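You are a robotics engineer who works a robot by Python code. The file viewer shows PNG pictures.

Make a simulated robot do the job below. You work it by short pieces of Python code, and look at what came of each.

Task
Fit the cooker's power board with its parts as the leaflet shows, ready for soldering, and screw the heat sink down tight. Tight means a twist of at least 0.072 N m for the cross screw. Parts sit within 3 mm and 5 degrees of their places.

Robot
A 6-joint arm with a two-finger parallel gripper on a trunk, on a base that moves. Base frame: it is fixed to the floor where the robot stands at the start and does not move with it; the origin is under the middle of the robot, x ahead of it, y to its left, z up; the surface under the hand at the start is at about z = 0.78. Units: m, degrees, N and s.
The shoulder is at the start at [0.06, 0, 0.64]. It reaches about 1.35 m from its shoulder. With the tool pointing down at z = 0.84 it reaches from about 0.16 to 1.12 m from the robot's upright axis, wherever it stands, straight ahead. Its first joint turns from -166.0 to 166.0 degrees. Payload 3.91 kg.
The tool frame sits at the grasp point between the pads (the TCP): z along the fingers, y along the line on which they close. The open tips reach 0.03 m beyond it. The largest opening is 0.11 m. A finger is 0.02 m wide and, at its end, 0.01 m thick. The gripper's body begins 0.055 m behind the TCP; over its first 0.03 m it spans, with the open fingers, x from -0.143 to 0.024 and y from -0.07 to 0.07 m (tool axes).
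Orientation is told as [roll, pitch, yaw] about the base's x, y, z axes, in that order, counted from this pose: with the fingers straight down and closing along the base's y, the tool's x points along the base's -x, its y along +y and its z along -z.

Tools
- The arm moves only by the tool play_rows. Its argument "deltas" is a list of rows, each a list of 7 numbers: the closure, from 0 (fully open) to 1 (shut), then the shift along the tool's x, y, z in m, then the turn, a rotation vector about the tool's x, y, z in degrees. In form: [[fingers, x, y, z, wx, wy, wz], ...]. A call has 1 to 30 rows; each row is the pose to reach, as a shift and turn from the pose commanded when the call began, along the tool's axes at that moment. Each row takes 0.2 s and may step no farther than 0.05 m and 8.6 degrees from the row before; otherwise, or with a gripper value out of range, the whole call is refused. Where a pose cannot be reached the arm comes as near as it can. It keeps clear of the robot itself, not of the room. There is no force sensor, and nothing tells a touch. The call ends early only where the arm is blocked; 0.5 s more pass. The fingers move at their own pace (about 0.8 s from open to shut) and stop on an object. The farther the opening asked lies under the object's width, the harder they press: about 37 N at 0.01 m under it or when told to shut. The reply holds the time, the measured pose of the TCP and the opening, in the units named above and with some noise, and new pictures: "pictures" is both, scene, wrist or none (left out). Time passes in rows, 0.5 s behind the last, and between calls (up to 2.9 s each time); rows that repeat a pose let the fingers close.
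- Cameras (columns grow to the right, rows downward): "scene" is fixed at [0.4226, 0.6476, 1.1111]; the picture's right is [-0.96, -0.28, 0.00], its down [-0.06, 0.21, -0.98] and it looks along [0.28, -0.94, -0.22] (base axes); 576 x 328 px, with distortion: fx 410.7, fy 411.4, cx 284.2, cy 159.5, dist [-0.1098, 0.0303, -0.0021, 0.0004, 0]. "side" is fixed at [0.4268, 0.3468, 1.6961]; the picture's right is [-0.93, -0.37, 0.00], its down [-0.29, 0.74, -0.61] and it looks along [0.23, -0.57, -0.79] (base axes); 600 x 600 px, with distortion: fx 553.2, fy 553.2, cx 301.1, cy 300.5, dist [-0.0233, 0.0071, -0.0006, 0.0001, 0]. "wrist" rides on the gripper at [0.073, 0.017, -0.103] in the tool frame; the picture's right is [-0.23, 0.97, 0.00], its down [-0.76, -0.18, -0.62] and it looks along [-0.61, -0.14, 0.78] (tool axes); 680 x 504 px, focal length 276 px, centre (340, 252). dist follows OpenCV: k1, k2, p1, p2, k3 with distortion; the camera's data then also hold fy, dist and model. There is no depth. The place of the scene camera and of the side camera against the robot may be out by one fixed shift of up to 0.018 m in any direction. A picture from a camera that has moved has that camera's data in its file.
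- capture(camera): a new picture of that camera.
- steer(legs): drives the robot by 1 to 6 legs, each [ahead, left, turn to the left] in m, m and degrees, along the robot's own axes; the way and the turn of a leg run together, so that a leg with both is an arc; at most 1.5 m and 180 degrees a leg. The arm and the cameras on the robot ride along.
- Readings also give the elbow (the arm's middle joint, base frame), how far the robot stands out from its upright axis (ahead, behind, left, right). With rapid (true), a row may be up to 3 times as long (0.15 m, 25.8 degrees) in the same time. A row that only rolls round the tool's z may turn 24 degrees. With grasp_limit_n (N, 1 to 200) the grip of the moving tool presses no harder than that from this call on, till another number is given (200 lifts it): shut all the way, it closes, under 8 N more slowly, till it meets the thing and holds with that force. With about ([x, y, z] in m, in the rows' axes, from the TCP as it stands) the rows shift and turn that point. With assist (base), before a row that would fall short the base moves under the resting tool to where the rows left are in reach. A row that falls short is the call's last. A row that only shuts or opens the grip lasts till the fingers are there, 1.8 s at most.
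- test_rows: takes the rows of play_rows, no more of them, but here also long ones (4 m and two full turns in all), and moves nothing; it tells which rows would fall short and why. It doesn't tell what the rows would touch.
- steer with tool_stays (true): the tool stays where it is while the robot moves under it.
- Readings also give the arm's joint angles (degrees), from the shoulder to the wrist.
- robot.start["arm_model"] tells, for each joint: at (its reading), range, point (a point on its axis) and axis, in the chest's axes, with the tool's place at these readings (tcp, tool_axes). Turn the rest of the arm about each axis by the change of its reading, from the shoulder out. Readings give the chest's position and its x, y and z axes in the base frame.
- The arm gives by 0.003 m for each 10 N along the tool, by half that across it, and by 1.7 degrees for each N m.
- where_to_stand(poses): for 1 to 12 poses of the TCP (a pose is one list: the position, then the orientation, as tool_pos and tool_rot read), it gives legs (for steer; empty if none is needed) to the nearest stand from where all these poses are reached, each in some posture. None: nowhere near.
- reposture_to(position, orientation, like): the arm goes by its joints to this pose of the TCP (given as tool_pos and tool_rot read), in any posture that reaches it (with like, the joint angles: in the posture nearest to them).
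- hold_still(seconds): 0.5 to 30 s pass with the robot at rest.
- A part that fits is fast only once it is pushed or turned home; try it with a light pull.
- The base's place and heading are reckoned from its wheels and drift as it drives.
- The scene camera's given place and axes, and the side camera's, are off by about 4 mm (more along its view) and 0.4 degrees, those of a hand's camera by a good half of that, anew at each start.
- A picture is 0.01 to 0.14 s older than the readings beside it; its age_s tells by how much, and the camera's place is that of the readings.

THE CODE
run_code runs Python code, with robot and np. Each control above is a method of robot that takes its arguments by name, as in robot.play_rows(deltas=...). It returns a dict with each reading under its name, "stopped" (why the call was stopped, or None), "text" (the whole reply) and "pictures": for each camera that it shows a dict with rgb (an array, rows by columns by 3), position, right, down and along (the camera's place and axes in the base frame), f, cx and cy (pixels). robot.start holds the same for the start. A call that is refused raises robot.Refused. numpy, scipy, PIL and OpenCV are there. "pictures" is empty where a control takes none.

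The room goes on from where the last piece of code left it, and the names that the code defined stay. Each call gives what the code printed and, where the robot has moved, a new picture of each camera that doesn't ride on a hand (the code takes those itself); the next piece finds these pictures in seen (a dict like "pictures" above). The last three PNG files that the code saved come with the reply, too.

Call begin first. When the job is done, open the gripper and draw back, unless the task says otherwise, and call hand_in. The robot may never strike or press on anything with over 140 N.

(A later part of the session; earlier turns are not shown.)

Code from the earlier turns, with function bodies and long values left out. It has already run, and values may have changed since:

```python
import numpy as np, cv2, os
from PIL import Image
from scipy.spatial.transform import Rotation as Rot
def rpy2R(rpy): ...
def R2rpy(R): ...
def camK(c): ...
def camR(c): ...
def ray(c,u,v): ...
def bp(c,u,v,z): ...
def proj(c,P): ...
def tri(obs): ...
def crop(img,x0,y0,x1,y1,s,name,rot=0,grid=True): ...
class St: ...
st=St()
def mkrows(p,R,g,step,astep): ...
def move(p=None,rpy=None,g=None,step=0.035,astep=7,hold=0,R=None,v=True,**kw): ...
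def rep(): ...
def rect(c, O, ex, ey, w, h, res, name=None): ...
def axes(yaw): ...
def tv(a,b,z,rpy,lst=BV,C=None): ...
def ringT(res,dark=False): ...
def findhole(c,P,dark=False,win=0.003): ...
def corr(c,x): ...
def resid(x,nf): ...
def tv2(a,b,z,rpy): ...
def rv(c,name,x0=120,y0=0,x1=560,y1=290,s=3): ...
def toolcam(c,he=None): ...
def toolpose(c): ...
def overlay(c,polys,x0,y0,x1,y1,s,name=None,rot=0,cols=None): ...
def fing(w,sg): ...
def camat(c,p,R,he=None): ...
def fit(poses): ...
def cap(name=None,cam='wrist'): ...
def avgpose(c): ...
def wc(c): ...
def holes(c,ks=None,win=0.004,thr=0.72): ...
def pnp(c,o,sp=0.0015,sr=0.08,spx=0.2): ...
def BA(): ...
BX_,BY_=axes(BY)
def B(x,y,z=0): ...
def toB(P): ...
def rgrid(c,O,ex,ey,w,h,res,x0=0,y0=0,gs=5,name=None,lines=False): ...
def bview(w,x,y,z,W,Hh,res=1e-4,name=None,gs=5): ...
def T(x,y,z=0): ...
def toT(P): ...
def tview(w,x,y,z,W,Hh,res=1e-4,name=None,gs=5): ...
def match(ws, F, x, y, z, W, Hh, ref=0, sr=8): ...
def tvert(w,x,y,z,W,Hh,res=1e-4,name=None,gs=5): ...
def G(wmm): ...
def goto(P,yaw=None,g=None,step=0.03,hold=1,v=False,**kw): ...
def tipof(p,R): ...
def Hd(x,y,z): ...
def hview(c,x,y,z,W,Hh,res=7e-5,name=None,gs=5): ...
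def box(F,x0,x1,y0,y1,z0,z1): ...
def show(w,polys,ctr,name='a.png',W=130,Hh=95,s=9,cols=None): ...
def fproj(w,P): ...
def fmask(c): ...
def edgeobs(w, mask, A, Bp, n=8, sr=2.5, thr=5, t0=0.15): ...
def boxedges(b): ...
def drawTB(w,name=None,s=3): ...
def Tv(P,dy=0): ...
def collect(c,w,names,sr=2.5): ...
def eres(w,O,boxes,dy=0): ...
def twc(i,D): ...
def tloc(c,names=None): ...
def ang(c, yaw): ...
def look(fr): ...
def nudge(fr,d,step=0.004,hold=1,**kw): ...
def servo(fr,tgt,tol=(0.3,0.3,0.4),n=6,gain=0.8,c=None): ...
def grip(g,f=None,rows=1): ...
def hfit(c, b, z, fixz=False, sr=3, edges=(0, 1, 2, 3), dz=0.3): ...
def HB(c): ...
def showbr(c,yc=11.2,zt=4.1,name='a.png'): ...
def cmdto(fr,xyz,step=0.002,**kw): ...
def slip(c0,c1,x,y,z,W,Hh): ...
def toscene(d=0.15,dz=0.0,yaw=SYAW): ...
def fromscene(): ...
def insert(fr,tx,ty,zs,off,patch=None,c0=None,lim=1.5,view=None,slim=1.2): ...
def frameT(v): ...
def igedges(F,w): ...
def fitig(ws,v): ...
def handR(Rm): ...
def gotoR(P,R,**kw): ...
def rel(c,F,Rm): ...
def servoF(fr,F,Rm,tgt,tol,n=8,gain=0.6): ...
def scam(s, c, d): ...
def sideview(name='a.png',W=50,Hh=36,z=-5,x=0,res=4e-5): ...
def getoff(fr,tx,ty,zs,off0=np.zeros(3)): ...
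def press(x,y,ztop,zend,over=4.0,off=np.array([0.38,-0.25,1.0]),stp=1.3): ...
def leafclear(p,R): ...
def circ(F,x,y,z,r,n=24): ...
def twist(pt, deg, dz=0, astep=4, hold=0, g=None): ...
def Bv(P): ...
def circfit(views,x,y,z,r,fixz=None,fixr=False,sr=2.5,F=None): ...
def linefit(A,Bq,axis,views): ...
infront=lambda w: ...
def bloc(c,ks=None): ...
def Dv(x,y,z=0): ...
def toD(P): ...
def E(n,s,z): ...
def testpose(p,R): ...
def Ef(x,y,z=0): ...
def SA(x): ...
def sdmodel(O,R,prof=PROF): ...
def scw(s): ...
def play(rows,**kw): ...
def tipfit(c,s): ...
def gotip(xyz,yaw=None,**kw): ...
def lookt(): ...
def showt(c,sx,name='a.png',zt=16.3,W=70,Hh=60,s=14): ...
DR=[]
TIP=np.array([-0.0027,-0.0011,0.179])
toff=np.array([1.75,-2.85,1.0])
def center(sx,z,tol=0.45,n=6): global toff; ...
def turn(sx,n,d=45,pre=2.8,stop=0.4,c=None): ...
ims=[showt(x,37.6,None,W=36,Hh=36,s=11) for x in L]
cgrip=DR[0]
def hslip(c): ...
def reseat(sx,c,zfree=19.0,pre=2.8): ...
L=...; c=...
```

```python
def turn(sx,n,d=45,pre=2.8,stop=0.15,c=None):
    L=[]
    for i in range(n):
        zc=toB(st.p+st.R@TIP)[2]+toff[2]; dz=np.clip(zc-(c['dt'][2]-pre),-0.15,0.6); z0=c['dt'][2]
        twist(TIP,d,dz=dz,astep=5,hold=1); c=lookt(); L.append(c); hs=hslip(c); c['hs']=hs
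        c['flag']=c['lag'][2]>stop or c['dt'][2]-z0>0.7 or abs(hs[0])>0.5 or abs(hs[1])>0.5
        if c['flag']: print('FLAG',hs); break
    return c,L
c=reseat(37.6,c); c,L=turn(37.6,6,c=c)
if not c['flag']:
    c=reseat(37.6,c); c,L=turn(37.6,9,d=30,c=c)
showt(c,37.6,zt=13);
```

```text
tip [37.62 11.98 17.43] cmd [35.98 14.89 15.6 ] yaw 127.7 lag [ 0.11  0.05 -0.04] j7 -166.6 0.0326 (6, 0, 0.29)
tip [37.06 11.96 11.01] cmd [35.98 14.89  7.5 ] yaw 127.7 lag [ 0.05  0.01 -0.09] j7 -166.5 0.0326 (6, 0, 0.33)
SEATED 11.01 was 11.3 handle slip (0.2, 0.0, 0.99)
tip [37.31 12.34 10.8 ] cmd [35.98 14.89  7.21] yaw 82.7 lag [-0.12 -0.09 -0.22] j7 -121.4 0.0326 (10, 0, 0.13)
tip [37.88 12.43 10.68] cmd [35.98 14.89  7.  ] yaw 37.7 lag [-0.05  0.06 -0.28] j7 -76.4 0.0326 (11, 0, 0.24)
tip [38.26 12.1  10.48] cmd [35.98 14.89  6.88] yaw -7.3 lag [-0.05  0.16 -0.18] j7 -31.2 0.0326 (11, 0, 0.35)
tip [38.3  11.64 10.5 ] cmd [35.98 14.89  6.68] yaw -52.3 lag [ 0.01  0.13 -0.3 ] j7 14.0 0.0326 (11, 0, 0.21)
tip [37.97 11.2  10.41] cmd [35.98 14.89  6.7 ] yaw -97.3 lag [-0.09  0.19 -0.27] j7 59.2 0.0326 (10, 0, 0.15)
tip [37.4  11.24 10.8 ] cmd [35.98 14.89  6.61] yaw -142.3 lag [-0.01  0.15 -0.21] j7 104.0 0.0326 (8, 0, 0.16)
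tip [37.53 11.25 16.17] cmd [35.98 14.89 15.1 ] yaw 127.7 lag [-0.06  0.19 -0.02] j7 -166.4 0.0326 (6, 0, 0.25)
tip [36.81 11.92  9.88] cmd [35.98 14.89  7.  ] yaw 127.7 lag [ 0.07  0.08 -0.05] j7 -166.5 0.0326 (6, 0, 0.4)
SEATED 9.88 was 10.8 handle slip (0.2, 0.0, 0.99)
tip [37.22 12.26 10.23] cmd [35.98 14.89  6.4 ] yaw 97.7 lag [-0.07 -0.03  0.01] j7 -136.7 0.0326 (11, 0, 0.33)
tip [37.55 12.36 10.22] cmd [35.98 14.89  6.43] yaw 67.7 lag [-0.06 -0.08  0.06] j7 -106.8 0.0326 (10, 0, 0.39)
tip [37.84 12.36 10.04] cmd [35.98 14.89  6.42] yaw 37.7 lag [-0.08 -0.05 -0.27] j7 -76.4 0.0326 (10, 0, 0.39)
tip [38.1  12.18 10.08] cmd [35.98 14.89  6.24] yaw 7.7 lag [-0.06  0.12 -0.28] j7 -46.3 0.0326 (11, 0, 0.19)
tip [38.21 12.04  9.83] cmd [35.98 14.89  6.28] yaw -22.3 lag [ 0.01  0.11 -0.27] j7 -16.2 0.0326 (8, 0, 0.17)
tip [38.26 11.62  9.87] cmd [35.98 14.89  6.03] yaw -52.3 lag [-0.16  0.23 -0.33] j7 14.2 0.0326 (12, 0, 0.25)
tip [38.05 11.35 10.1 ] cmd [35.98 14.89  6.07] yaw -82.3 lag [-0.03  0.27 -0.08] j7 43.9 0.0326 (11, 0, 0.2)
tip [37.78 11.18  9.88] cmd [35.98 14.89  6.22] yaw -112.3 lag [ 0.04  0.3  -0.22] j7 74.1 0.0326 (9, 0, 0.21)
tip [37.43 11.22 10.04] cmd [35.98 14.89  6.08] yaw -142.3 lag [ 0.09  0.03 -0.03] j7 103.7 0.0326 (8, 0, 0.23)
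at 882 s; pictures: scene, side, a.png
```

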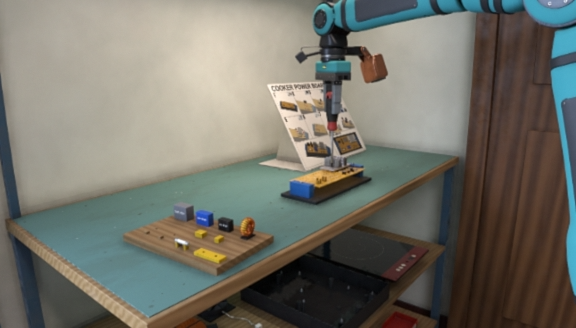

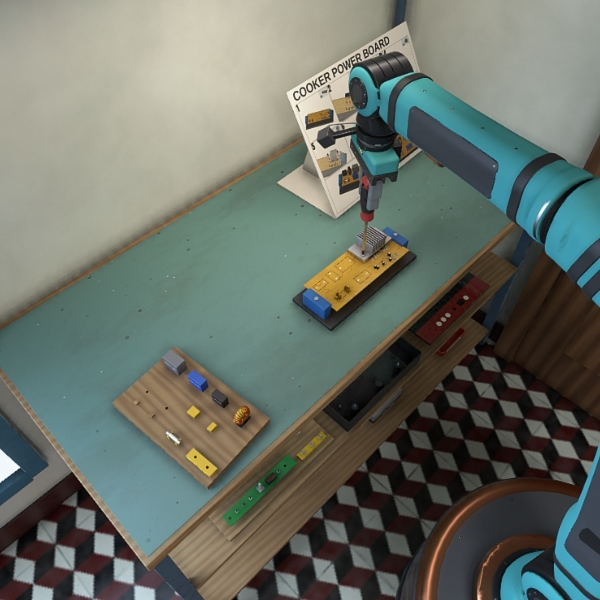

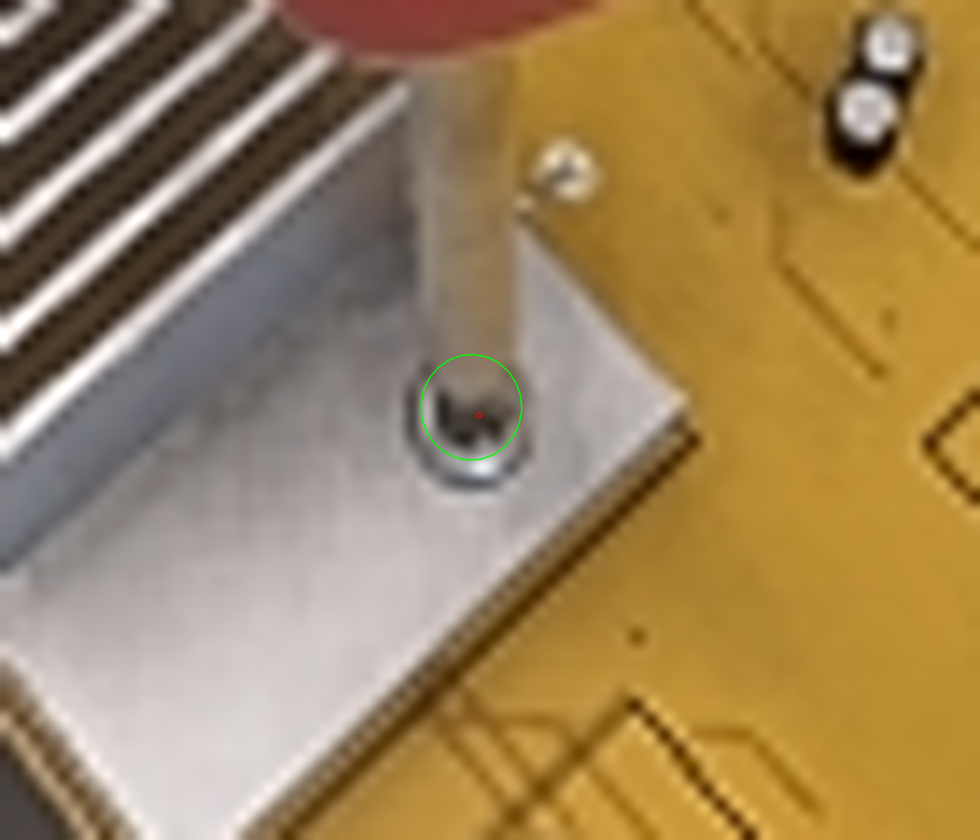

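```python
TIP=np.array([-0.0027,-0.00062,0.179])
c=reseat(37.6,c); c,L=turn(37.6,18,d=15,c=c,pre=3.2)
showt(c,37.6,zt=13);
```

```text
tip [37.36 10.78 14.62] cmd [35.98 14.89 14.34] yaw 127.7 lag [-0.06  0.14 -0.06] j7 -166.5 0.0326 (6, 0, 0.27)
tip [37.96 12.2  15.1 ] cmd [36.1  15.4  14.64] yaw 127.7 lag [-0.06  0.14 -0.04] j7 -166.5 0.0326 (6, 0, 0.22)
tip [37.45 11.81  9.75] cmd [36.1  15.4   6.24] yaw 127.7 lag [ 0.02  0.14 -0.05] j7 -166.5 0.0326 (6, 0, 0.27)
SEATED 9.75 was 10.04 handle slip (0.4, 0.0, 0.99)
tip [37.51 11.87  9.59] cmd [36.1  15.4   5.64] yaw 112.7 lag [-0.07  0.07 -0.18] j7 -151.4 0.0326 (7, 0, 0.22)
tip [37.47 11.93  9.49] cmd [36.1  15.4   5.39] yaw 97.7 lag [-0.01  0.09 -0.12] j7 -136.4 0.0326 (10, 0, 0.25)
tip [37.54 11.95  9.36] cmd [36.1  15.4   5.29] yaw 82.7 lag [-0.    0.06 -0.  ] j7 -121.6 0.0326 (10, 0, 0.29)
tip [37.61 11.96  9.38] cmd [36.1  15.4   5.16] yaw 67.7 lag [-0.02  0.08 -0.13] j7 -106.4 0.0326 (10, 0, 0.27)
tip [37.75 11.91  9.37] cmd [36.1  15.4   5.18] yaw 52.7 lag [-0.01  0.12 -0.31] j7 -91.3 0.0326 (9, 0, 0.3)
tip [37.77 11.97  9.38] cmd [36.1  15.4   5.17] yaw 37.7 lag [-0.03  0.21  0.08] j7 -76.7 0.0326 (9, 0, 0.28)
tip [37.87 11.95  9.47] cmd [36.1  15.4   5.18] yaw 22.7 lag [-0.1   0.12 -0.13] j7 -61.4 0.0326 (13, 0, 0.3)
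tip [37.89 11.95  9.61] cmd [36.1  15.4   5.27] yaw 7.7 lag [-0.02  0.01 -0.15] j7 -46.5 0.0326 (11, 0, 0.32)
tip [37.88 11.84  9.65] cmd [36.1  15.4   5.41] yaw -7.3 lag [0.02 0.1  0.  ] j7 -31.6 0.0326 (11, 0, 0.23)
FLAG (0.6, -0.2, 0.87)
at 909 s; pictures: scene, side, a.png
```

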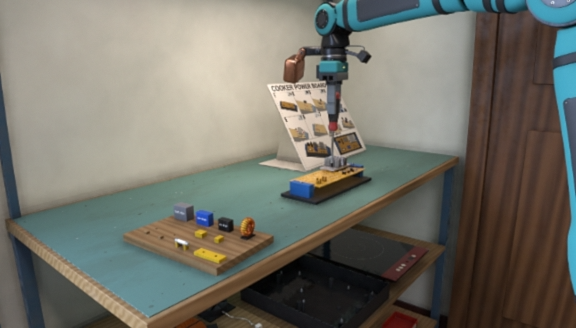

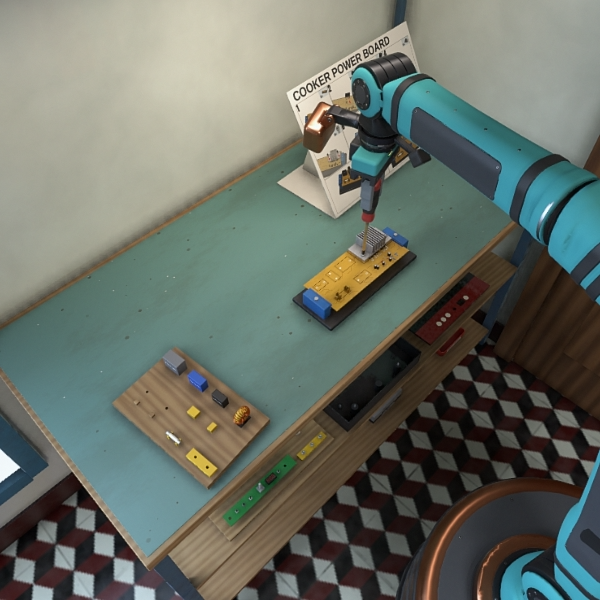

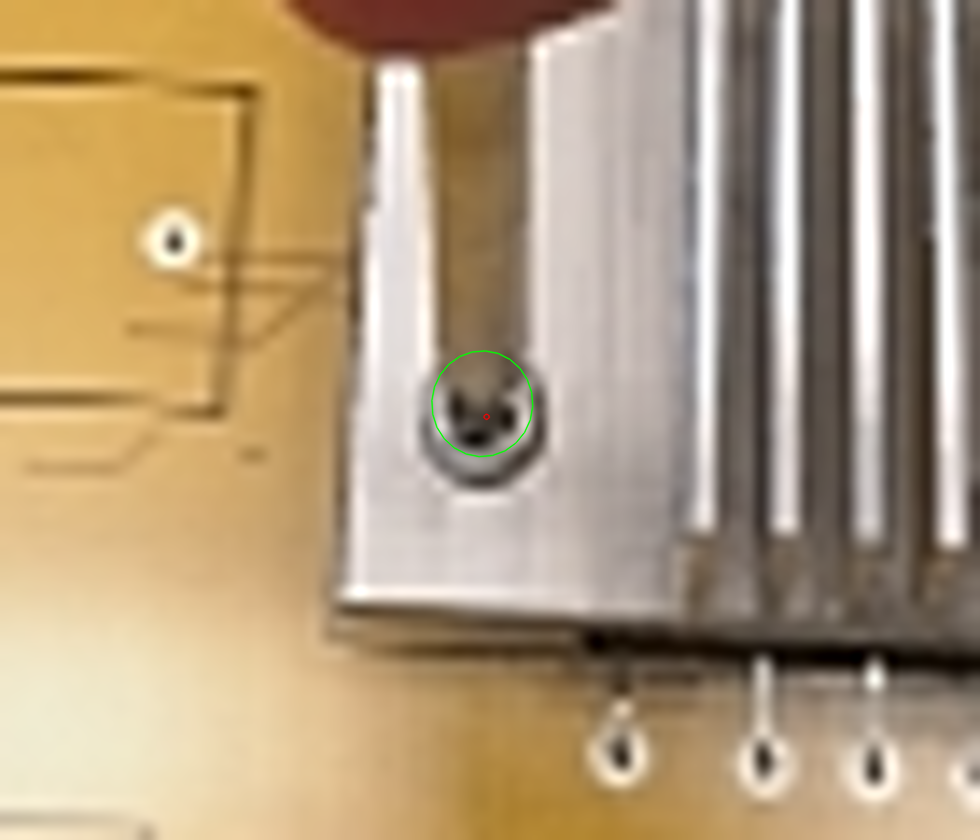

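```python
c=lookt(); print(hslip(c))
showt(c,37.6,zt=13.0)
from PIL import Image
Image.fromarray(c['rgb']).resize((1360,1008),Image.LANCZOS).save('b.png')
s=robot.capture(camera='scene'); Image.fromarray(s['pictures']['scene']['rgb']).resize((1152,656),Image.LANCZOS).save('c.png')
print(s['text'])
```

```text
tip [37.9  11.87  9.69] cmd [36.1  15.4   5.41] yaw -7.3 lag [ 0.02  0.1  -0.04] j7 -31.6 0.0326 (11, 0, 0.24)
(0.6, -0.2, 0.87)
taken
at 909 s; pictures: scene, side, a.png, b.png, c.png
```

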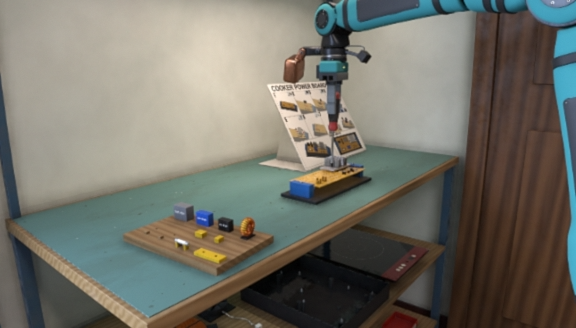

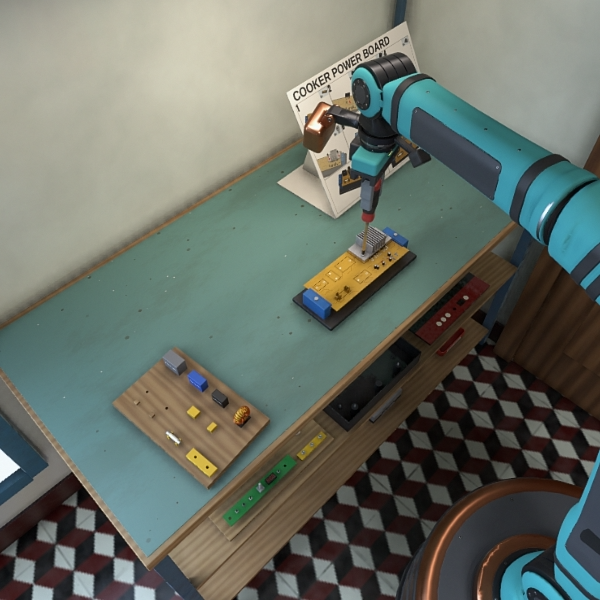

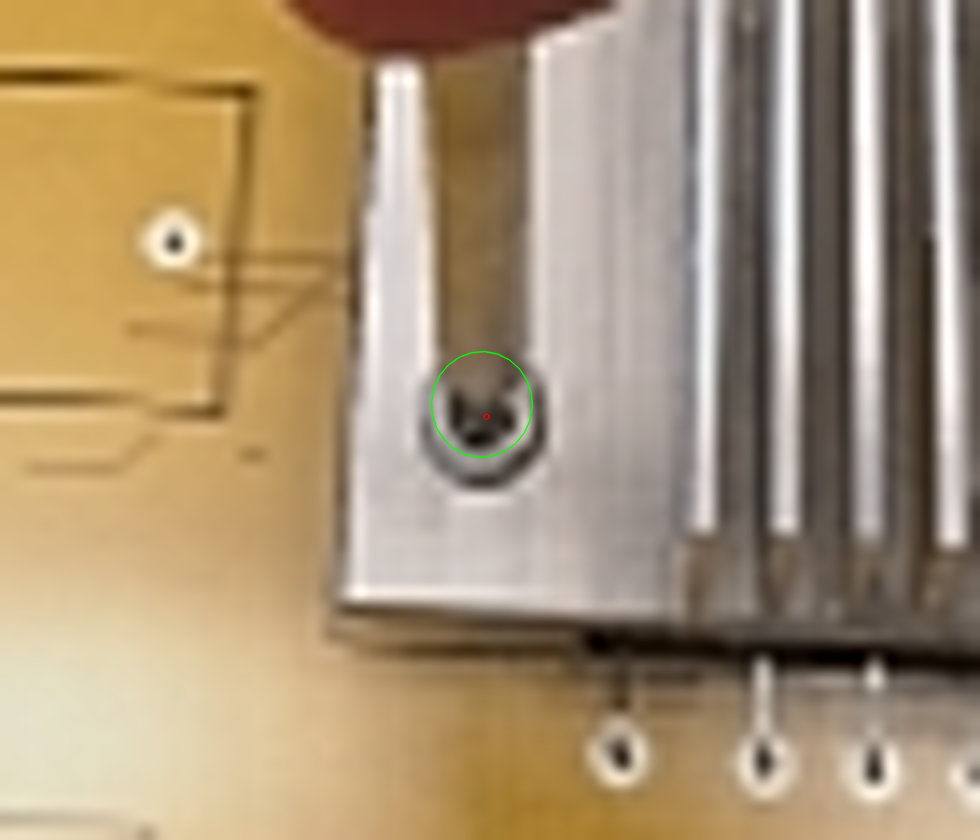

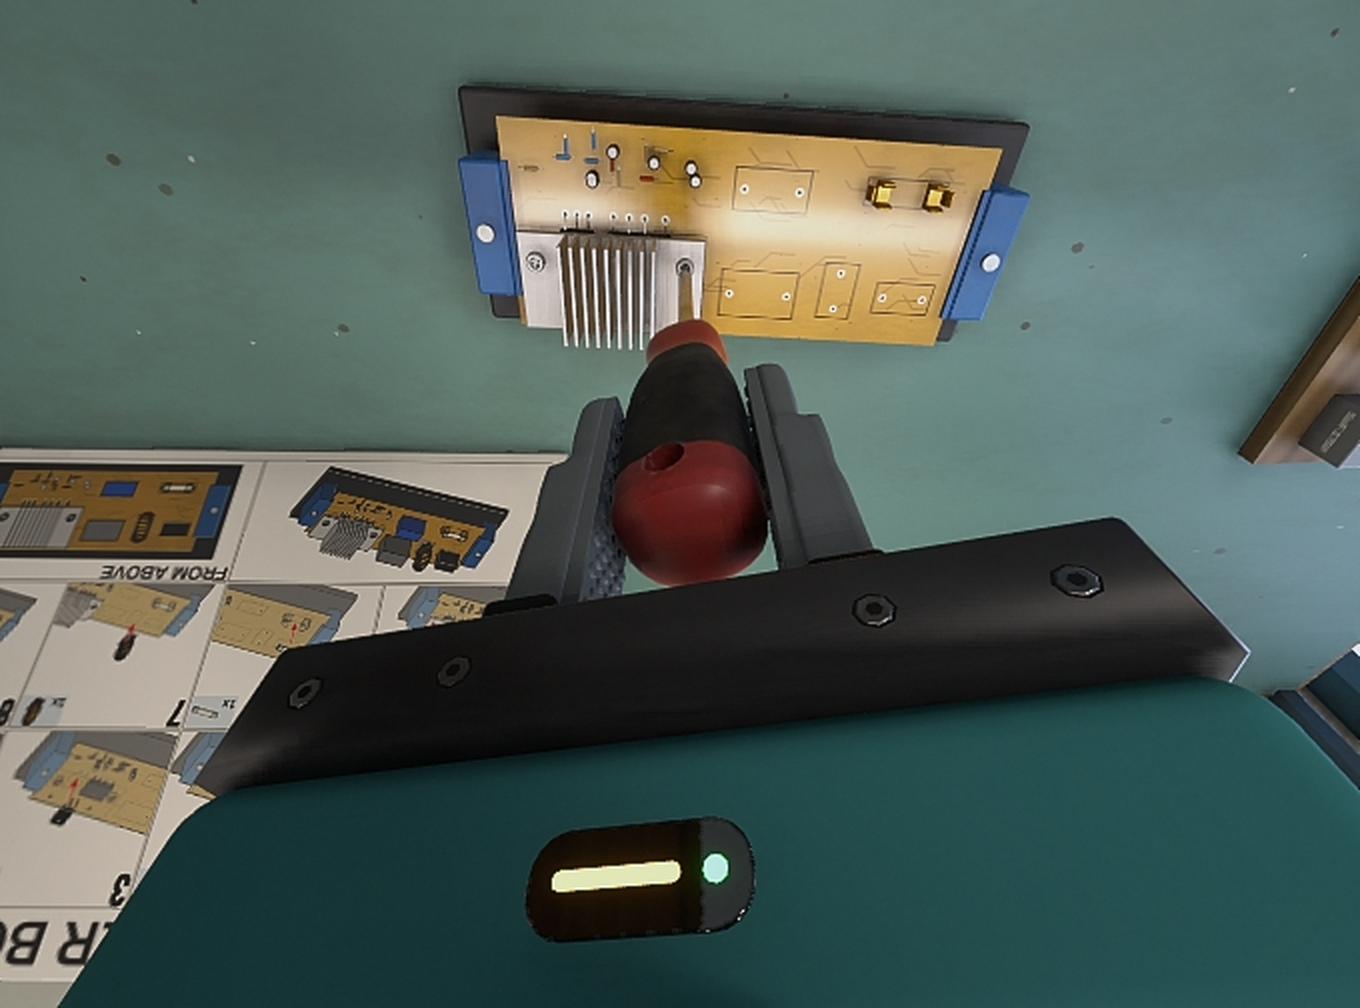

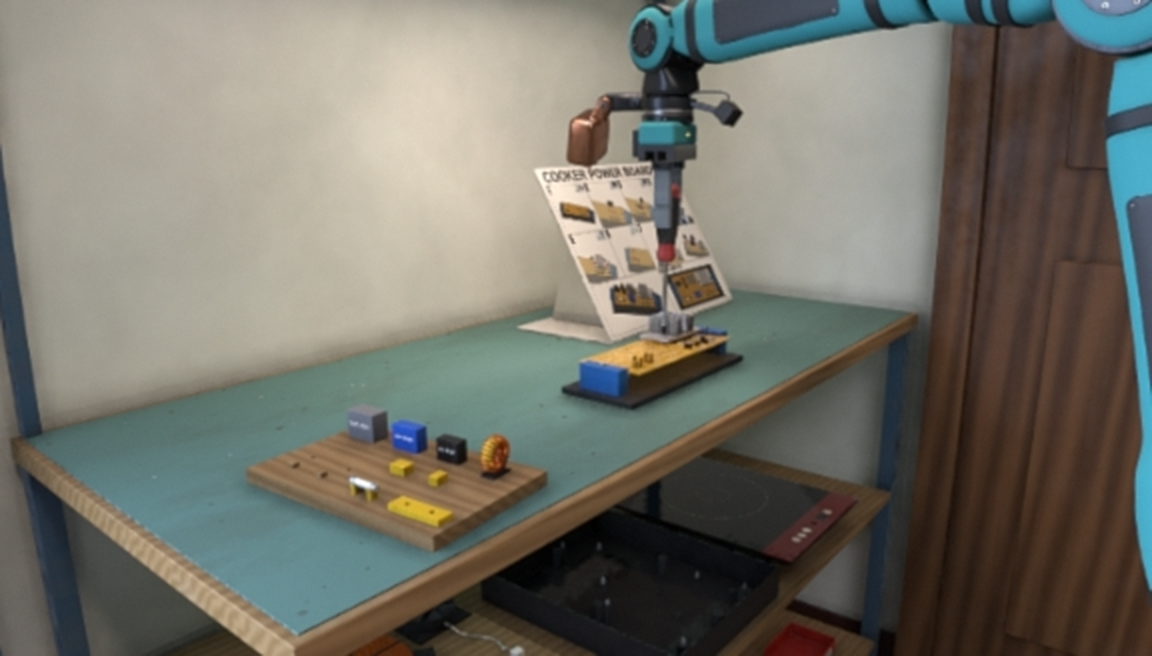

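```python
def avg(n=6):
    P=[];Lg=[];J=[]
    for i in range(n):
        c=cap(); P.append(toB(c['p']+c['R']@TIP)); Lg.append(Rot.from_matrix(c['R']@st.R.T).as_rotvec(degrees=True)); J.append(c['j'])
    return np.mean(P,0),np.mean(Lg,0),np.std(Lg,0),np.mean(J,0),c
cgrip=c
P,Lg,sd,J,c=avg(); print(np.round(P,2),np.round(Lg,3),np.round(sd,3),np.round(J,2))
for k in range(4):
    twist(TIP,10,astep=3,hold=2)
    P,Lg,sd,J,c=avg(); print(round(R2rpy(st.R)[2],1),np.round(P,2),np.round(Lg,3),np.round(sd,3),np.round(J[6],2),hslip(c))
    if Lg[2]>0.25 or P[2]>10.5: break
c=lookt(); showt(c,37.6,zt=13.0)
```

```text
Traceback (most recent call last):
  File "code97", line 8, in <module>
    P,Lg,sd,J,c=avg(); print(np.round(P,2),np.round(Lg,3),np.round(sd,3),np.round(J,2))
                ~~~^^
  File "code97", line 5, in avg
    c=cap(); P.append(toB(c['p']+c['R']@TIP)); Lg.append(Rot.from_matrix(c['R']@st.R.T).as_rotvec(degrees=True)); J.append(c['j'])
                          ~^^^^^
KeyError: 'p'
at 910 s; pictures: scene, side
```

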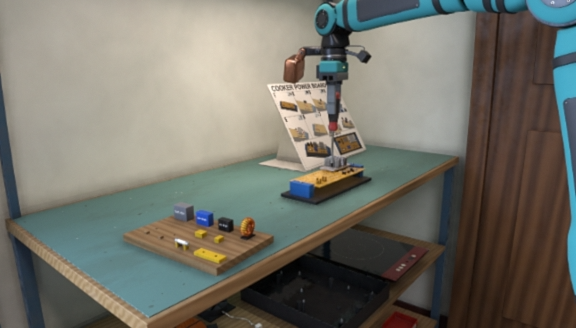

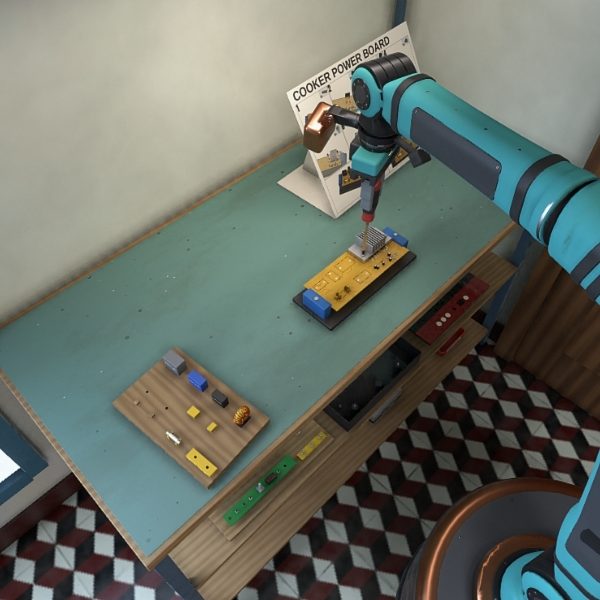

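```python
def avg(n=4):
    P=[];Lg=[];J=[]
    for i in range(n):
        c=cap(); c['wc']=bloc(c); c['dt']=toB(c['p']+c['R']@TIP); P.append(c['dt']); p0,R0_=avgpose(c); Lg.append(Rot.from_matrix(R0_@st.R.T).as_rotvec(degrees=True)); J.append(c['j'])
    return np.mean(P,0),np.mean(Lg,0),np.std(Lg,0),np.mean(J,0),c
cgrip=c
P,Lg,sd,J,c=avg(); print(np.round(P,2),np.round(Lg,3),np.round(sd,3),np.round(J,2))
for k in range(4):
    twist(TIP,10,astep=3,hold=2)
    P,Lg,sd,J,c=avg(); print(round(R2rpy(st.R)[2],1),np.round(P,2),np.round(Lg,3),np.round(sd,3),np.round(J[6],2),hslip(c))
    if Lg[2]>0.25 or P[2]>10.5: break
c=lookt(); showt(c,37.6,zt=13.0)
```

```text
[37.89 11.93  9.6 ] [ 0.002  0.04  -0.035] [0.017 0.028 0.031] [ 38.9    8.6    0.    86.5    0.    84.8  -31.52]
-17.3 [37.94 12.01  9.31] [-0.202  0.1   -0.183] [0.021 0.011 0.064] -21.15 (0.0, 0.0, 0.99)
-27.3 [37.97 12.    9.29] [-0.062  0.106 -0.023] [0.    0.    0.003] -11.4 (0.0, 0.0, 0.98)
-37.3 [38.01 11.95  9.31] [-0.095  0.182  0.004] [0.001 0.001 0.007] -1.3 (0.0, 0.0, 0.96)
-47.3 [38.05 11.93  9.5 ] [-0.033  0.176  0.131] [0.    0.001 0.025] 8.48 (0.0, 0.0, 0.96)
tip [38.06 11.98  9.45] cmd [36.1  15.4   5.41] yaw -47.3 lag [-0.04  0.19  0.15] j7 8.5 0.0326 (13, 0, 0.25)
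at 926 s; pictures: scene, side, a.png
```

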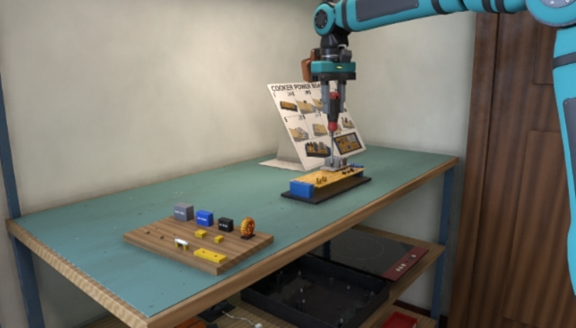

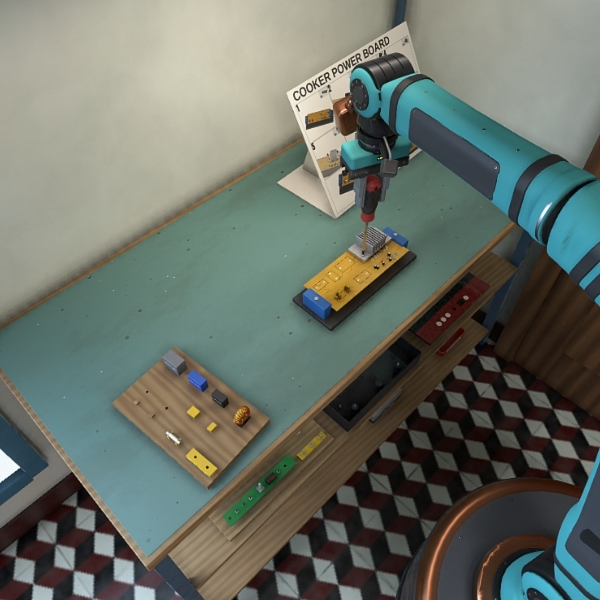

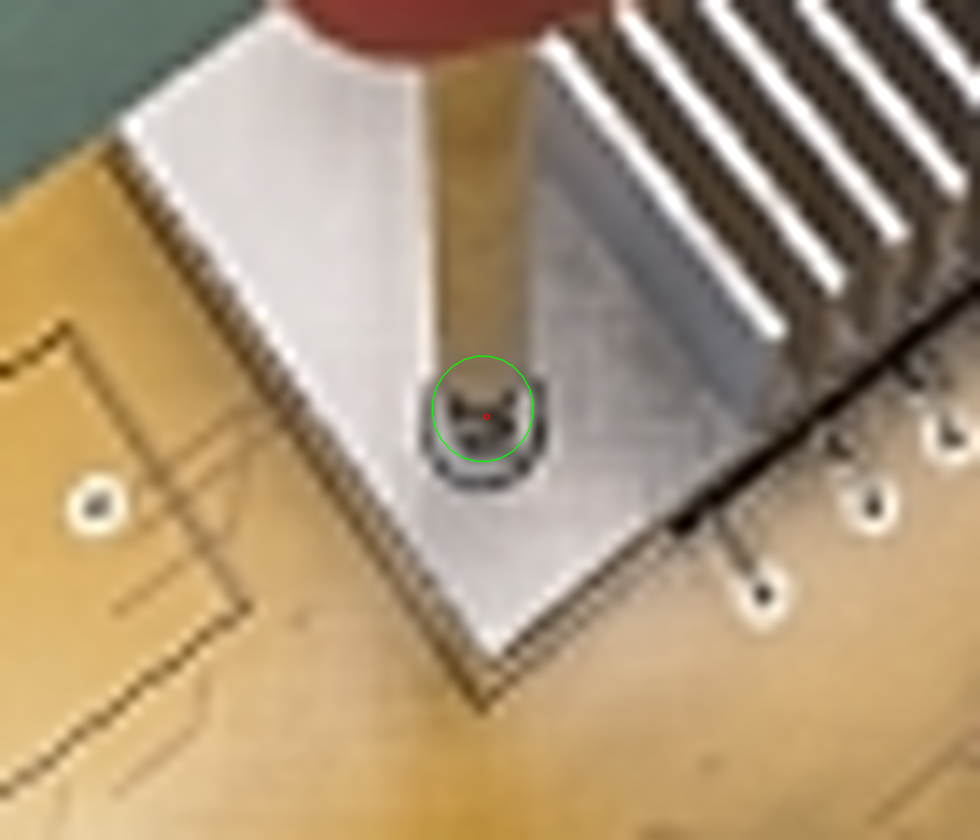

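```python
def avg(n=3):
    P=[];Lg=[];J=[]
    for i in range(n):
        c=cap(); c['wc']=bloc(c); c['dt']=toB(c['p']+c['R']@TIP); P.append(c['dt'])
        Lg.append(Rot.from_matrix(rpy2R(c['tr'])@st.R.T).as_rotvec(degrees=True)); J.append(c['j'])
    return np.mean(P,0),np.mean(Lg,0),np.std(Lg,0),np.mean(J,0),c
def rep2():
    P,Lg,sd,J,c=avg(); y=R2rpy(st.R)[2]; print(round(y,1),np.round(P,2),'lag',np.round(Lg,2),np.round(sd[2],2),'j7+yaw+j1',np.round(J[6]+y+J[0],2),hslip(c)); return P,Lg,c
P,Lg,c=rep2(); ims=[]
for k in range(5):
    twist(TIP,8,astep=3,hold=2)
    P,Lg,c=rep2()
    if Lg[2]>0.6 or P[2]>10.2: break
c=lookt(); showt(c,37.6,zt=13.0)
```

```text
-47.3 [38.05 11.97  9.49] lag [-0.06  0.21  0.1 ] 0.0 j7+yaw+j1 -0.2 (0.0, 0.2, 0.97)
-55.3 [38.09 11.95  9.54] lag [-0.2   0.11  0.03] 0.05 j7+yaw+j1 -0.03 (0.0, 0.2, 0.97)
-63.3 [38.1  11.94  9.57] lag [-0.27  0.09  0.07] 0.05 j7+yaw+j1 -0.07 (0.0, 0.2, 0.97)
-71.3 [38.12 11.88  9.52] lag [-0.06  0.19 -0.13] 0.05 j7+yaw+j1 0.17 (0.0, 0.2, 0.96)
-79.3 [38.13 11.87  9.42] lag [-0.25  0.26 -0.17] 0.05 j7+yaw+j1 0.23 (0.2, 0.2, 0.95)
-87.3 [38.11 11.77  9.6 ] lag [-0.02  0.4   0.03] 0.05 j7+yaw+j1 -0.03 (0.2, 0.2, 0.93)
tip [38.1  11.79  9.53] cmd [36.1  15.4   5.41] yaw -87.3 lag [-0.03  0.27  0.03] j7 48.9 0.0326 (11, 0, 0.24)
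at 941 s; pictures: scene, side, a.png
```

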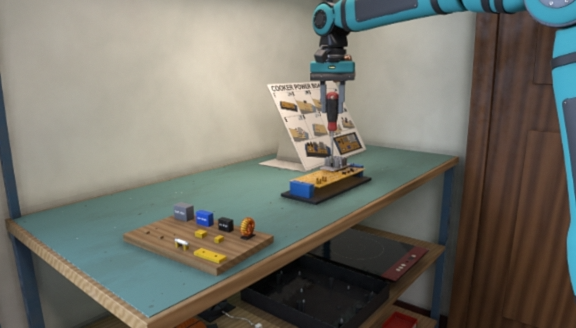

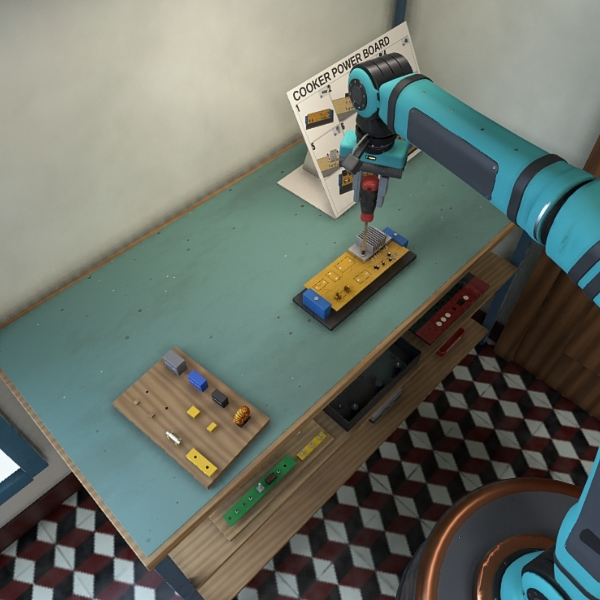

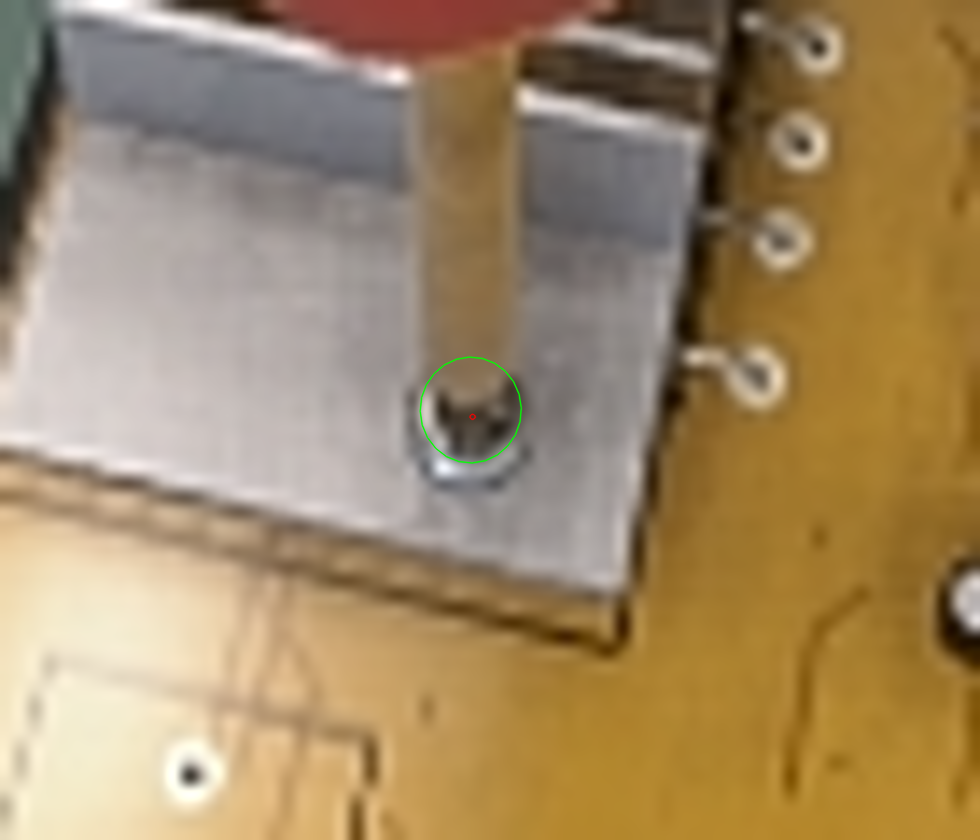

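```python
def crop(c,W=30,Hh=30,s=10):
    u,v=proj(c['wc'],c['p']+c['R']@TIP)[0]
    im=cv2.getRectSubPix(c['rgb'],(W,Hh),(float(u),float(v))); return cv2.resize(im[::-1,::-1],None,fx=s,fy=s,interpolation=cv2.INTER_CUBIC)
ims=[crop(c)]
for k in range(9):
    twist(TIP,10,astep=3,hold=2)
    P,Lg,c=rep2(); ims.append(crop(c))
    if Lg[2]>0.5 or P[2]>10.1 or abs(hslip(c)[0])>0.7: break
while len(ims)%5: ims.append(ims[0]*0)
Image.fromarray(np.vstack([np.hstack(ims[i:i+5]) for i in range(0,len(ims),5)])).save('b.png')
```

```text
-97.3 [38.07 11.73  9.54] lag [-0.35  0.45  0.23] 0.05 j7+yaw+j1 -0.07 (0.0, 0.2, 0.9)
-107.3 [38.   11.67  9.46] lag [-0.26  0.18  0.3 ] 0.0 j7+yaw+j1 -0.2 (0.0, 0.2, 0.91)
-117.3 [37.87 11.64  9.58] lag [-0.14  0.45  0.2 ] 0.08 j7+yaw+j1 -0.03 (0.0, 0.2, 0.91)
-127.3 [37.8  11.67  9.62] lag [0.   0.33 0.1 ] 0.0 j7+yaw+j1 -0.03 (0.0, 0.2, 0.91)
-137.3 [37.69 11.65  9.79] lag [-0.06  0.36  0.37] 0.05 j7+yaw+j1 -0.33 (0.0, 0.2, 0.88)
-147.3 [37.64 11.85  9.77] lag [-0.32  0.51 -0.17] 0.09 j7+yaw+j1 0.17 (0.0, 0.0, 0.89)
-157.3 [37.56 11.88  9.73] lag [-0.38  0.31  0.07] 0.05 j7+yaw+j1 -0.07 (0.0, 0.0, 0.86)
-167.3 [37.53 11.97  9.7 ] lag [-0.18  0.2   0.17] 0.17 j7+yaw+j1 -0.1 (-0.2, 0.2, 0.81)
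-177.3 [37.59 12.06  9.74] lag [-0.22  0.39  0.27] 0.05 j7+yaw+j1 -0.2 (-0.2, 0.0, 0.77)
at 966 s; pictures: scene, side, b.png
```

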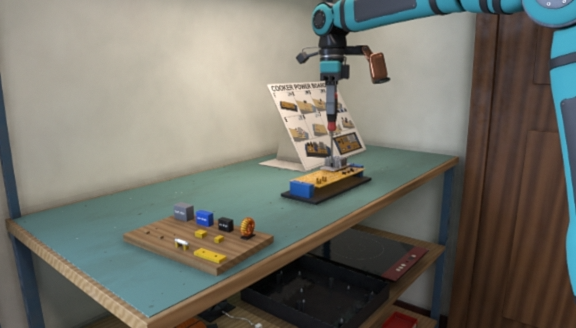

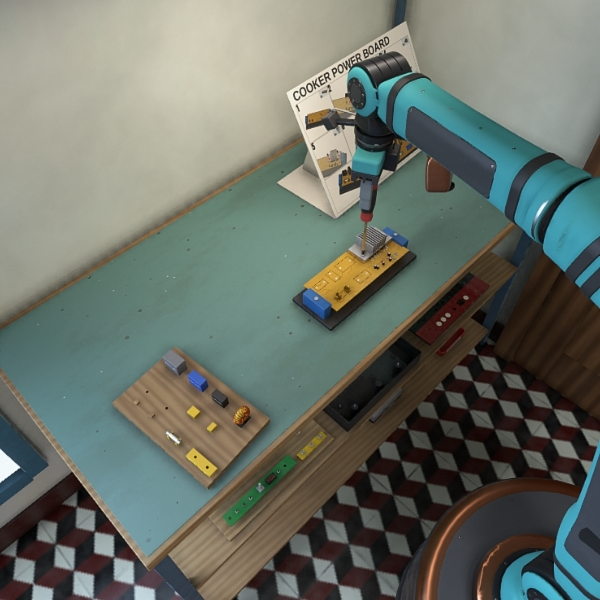

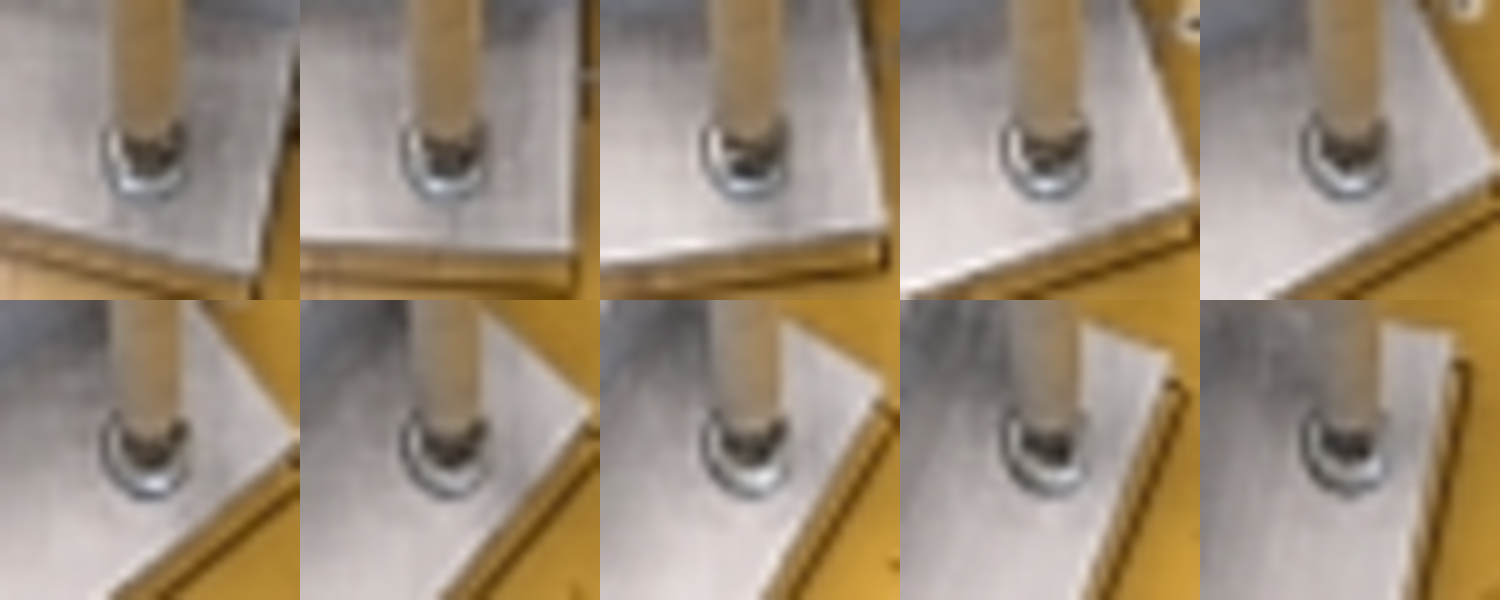

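```python
gotip(np.array([37.6,11.8,19])-toff,step=0.002); c=lookt(); print(hslip(c))
gotip(np.array([37.6,11.8,30])-toff,step=0.003)
twist(TIP,-150,astep=12); print(R2rpy(st.R))
gotip(np.array([37.6,11.8,48])-toff,step=0.004)
def headviews(pts):
    out=[]
    for p in pts:
        gotip(np.array(p)-toff,step=0.01); c=cap(); c['wc']=bloc(c); out.append(c)
    return out
def headimg(cs,sx,z,W=14,res=5e-5):
    ims=[rect(c['wc'],B(sx,11.8,z),BX_,BY_,W*1e-3,W*1e-3,res).astype(float) for c in cs]
    return ims
rng=np.random.default_rng(0)
cs=headviews([[70+rng.uniform(-6,6),45+rng.uniform(-5,5),46+rng.uniform(0,2)] for i in range(8)])
A=np.mean(headimg(cs,37.6,13),0); Bm=np.mean(headimg(cs,109.5,16.3),0)
Image.fromarray(np.hstack([A,Bm]).astype(np.uint8)).resize((1120,560),Image.BICUBIC).save('a.png')
Image.fromarray(cs[-1]['rgb']).save('b.png')
```

```text
tip [36.04 13.32 18.65] cmd [36.1 15.4 18. ] yaw -177.3 lag [ 0.01 -0.09 -0.  ] j7 138.7 0.0326 (9, 0, 0.1)
(-0.2, 0.0, 0.77)
[  0.    0.  -27.3]
at 985 s; pictures: scene, side, a.png, b.png
```

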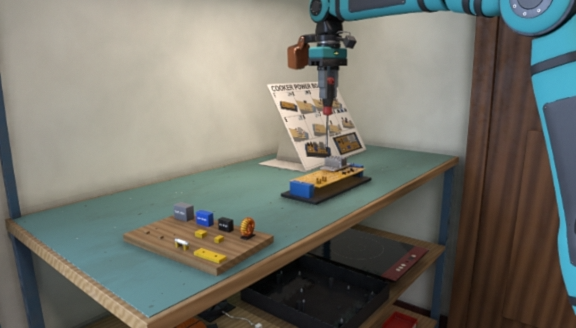

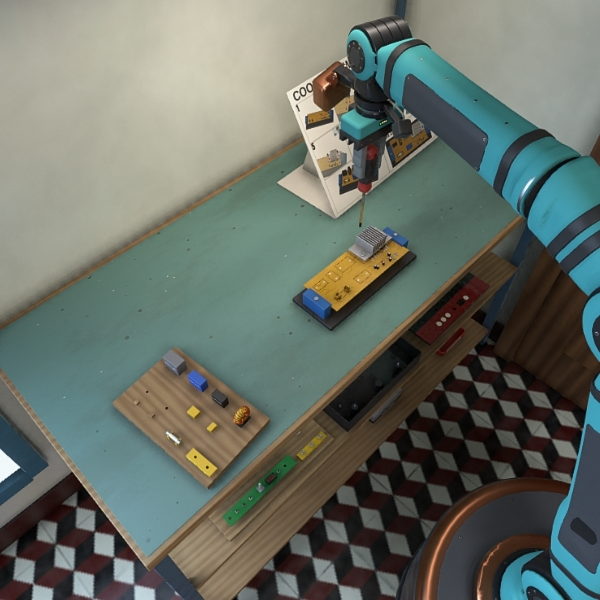

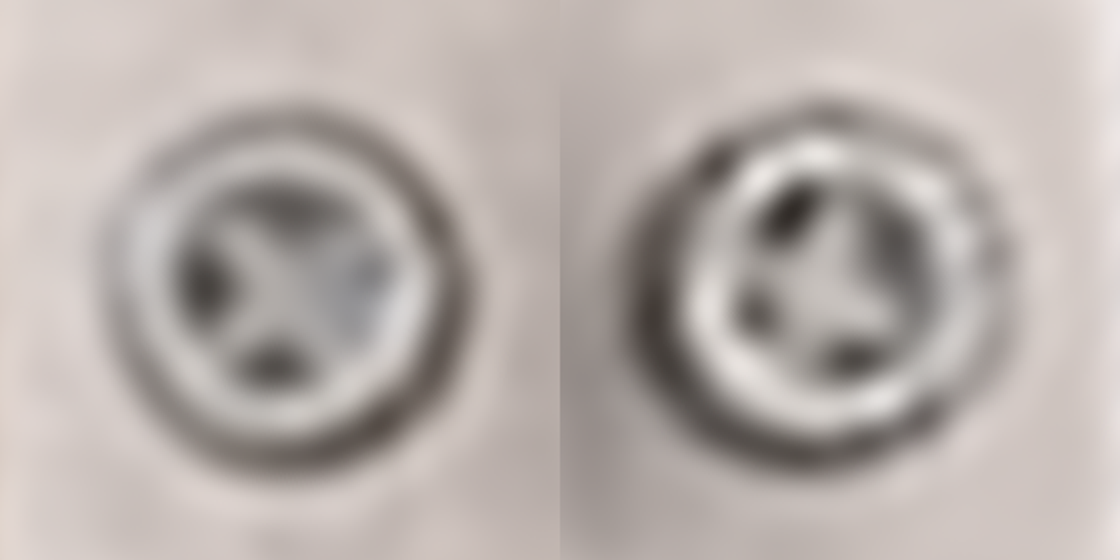

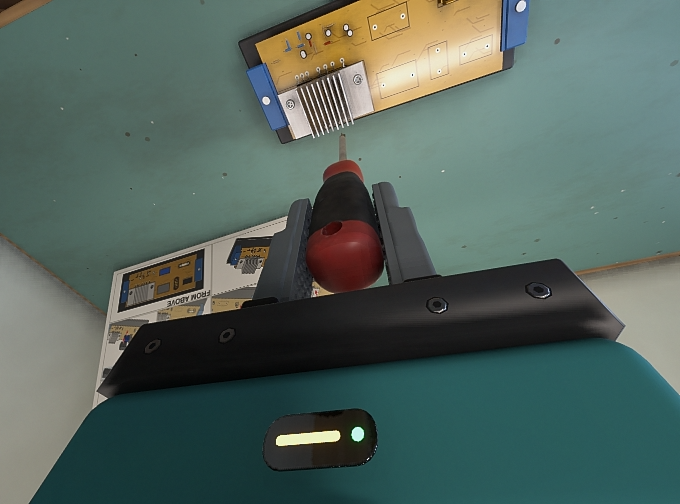

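```python
gotip(np.array([37.6,11.8,48])-toff,step=0.01); gotip(np.array([37.6,11.8,22])-toff,step=0.004)
twist(TIP,20,astep=3,hold=2); base=[]
for k in range(13):
    twist(TIP,10,astep=3,hold=2)
    P,Lg,c=rep2(); base.append(np.r_[P,Lg])
print(np.round(np.mean(base,0),2),np.round(np.std(base,0),2))
```

```text
-57.3 [36.84 12.13 21.55] lag [ 0.22  0.02 -0.1 ] 0.0 j7+yaw+j1 0.0 (0.2, 0.0, 0.97)
-67.3 [37.49 12.93 21.38] lag [0.01 0.22 0.1 ] 0.0 j7+yaw+j1 0.0 (0.2, 0.0, 0.97)
-77.3 [38.04 12.55 21.33] lag [-0.16  0.27 -0.1 ] 0.0 j7+yaw+j1 -0.1 (0.2, 0.0, 0.95)
-87.3 [37.69 11.95 21.29] lag [0.08 0.4  0.  ] 0.0 j7+yaw+j1 -0.1 (0.2, 0.0, 0.92)
-97.3 [37.7  12.42 22.22] lag [ 0.09 -0.11  0.2 ] 0.0 j7+yaw+j1 -0.1 (0.2, 0.0, 0.9)
-107.3 [37.89 12.49 21.91] lag [-0.16  0.16 -0.1 ] 0.0 j7+yaw+j1 0.23 (0.0, 0.0, 0.91)
-117.3 [37.53 12.08 21.68] lag [ 0.14  0.27 -0.1 ] 0.0 j7+yaw+j1 0.0 (0.0, 0.0, 0.91)
-127.3 [37.15 12.31 21.55] lag [ 0.   0.  -0.2] 0.0 j7+yaw+j1 0.2 (0.0, 0.0, 0.9)
-137.3 [36.63 12.83 22.18] lag [ 0.15  0.14 -0.  ] 0.0 j7+yaw+j1 -0.1 (0.0, 0.0, 0.88)
-147.3 [37.5  12.98 22.15] lag [-0.05  0.08 -0.  ] 0.0 j7+yaw+j1 0.0 (0.0, 0.0, 0.89)
-157.3 [37.5  12.6  22.21] lag [ 0.12  0.23 -0.  ] 0.0 j7+yaw+j1 -0.07 (0.0, 0.0, 0.85)
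-167.3 [36.52 13.06 22.87] lag [ 0.   0.  -0.2] 0.0 j7+yaw+j1 0.2 (0.0, 0.0, 0.81)
-177.3 [38.11 12.93 22.3 ] lag [-0.3   0.09 -0.3 ] 0.0 j7+yaw+j1 0.3 (-0.2, 0.2, 0.77)
[37.43 12.56 21.89  0.01  0.14 -0.06] [0.49 0.36 0.46 0.14 0.14 0.13]
at 1027 s; pictures: scene, side
```

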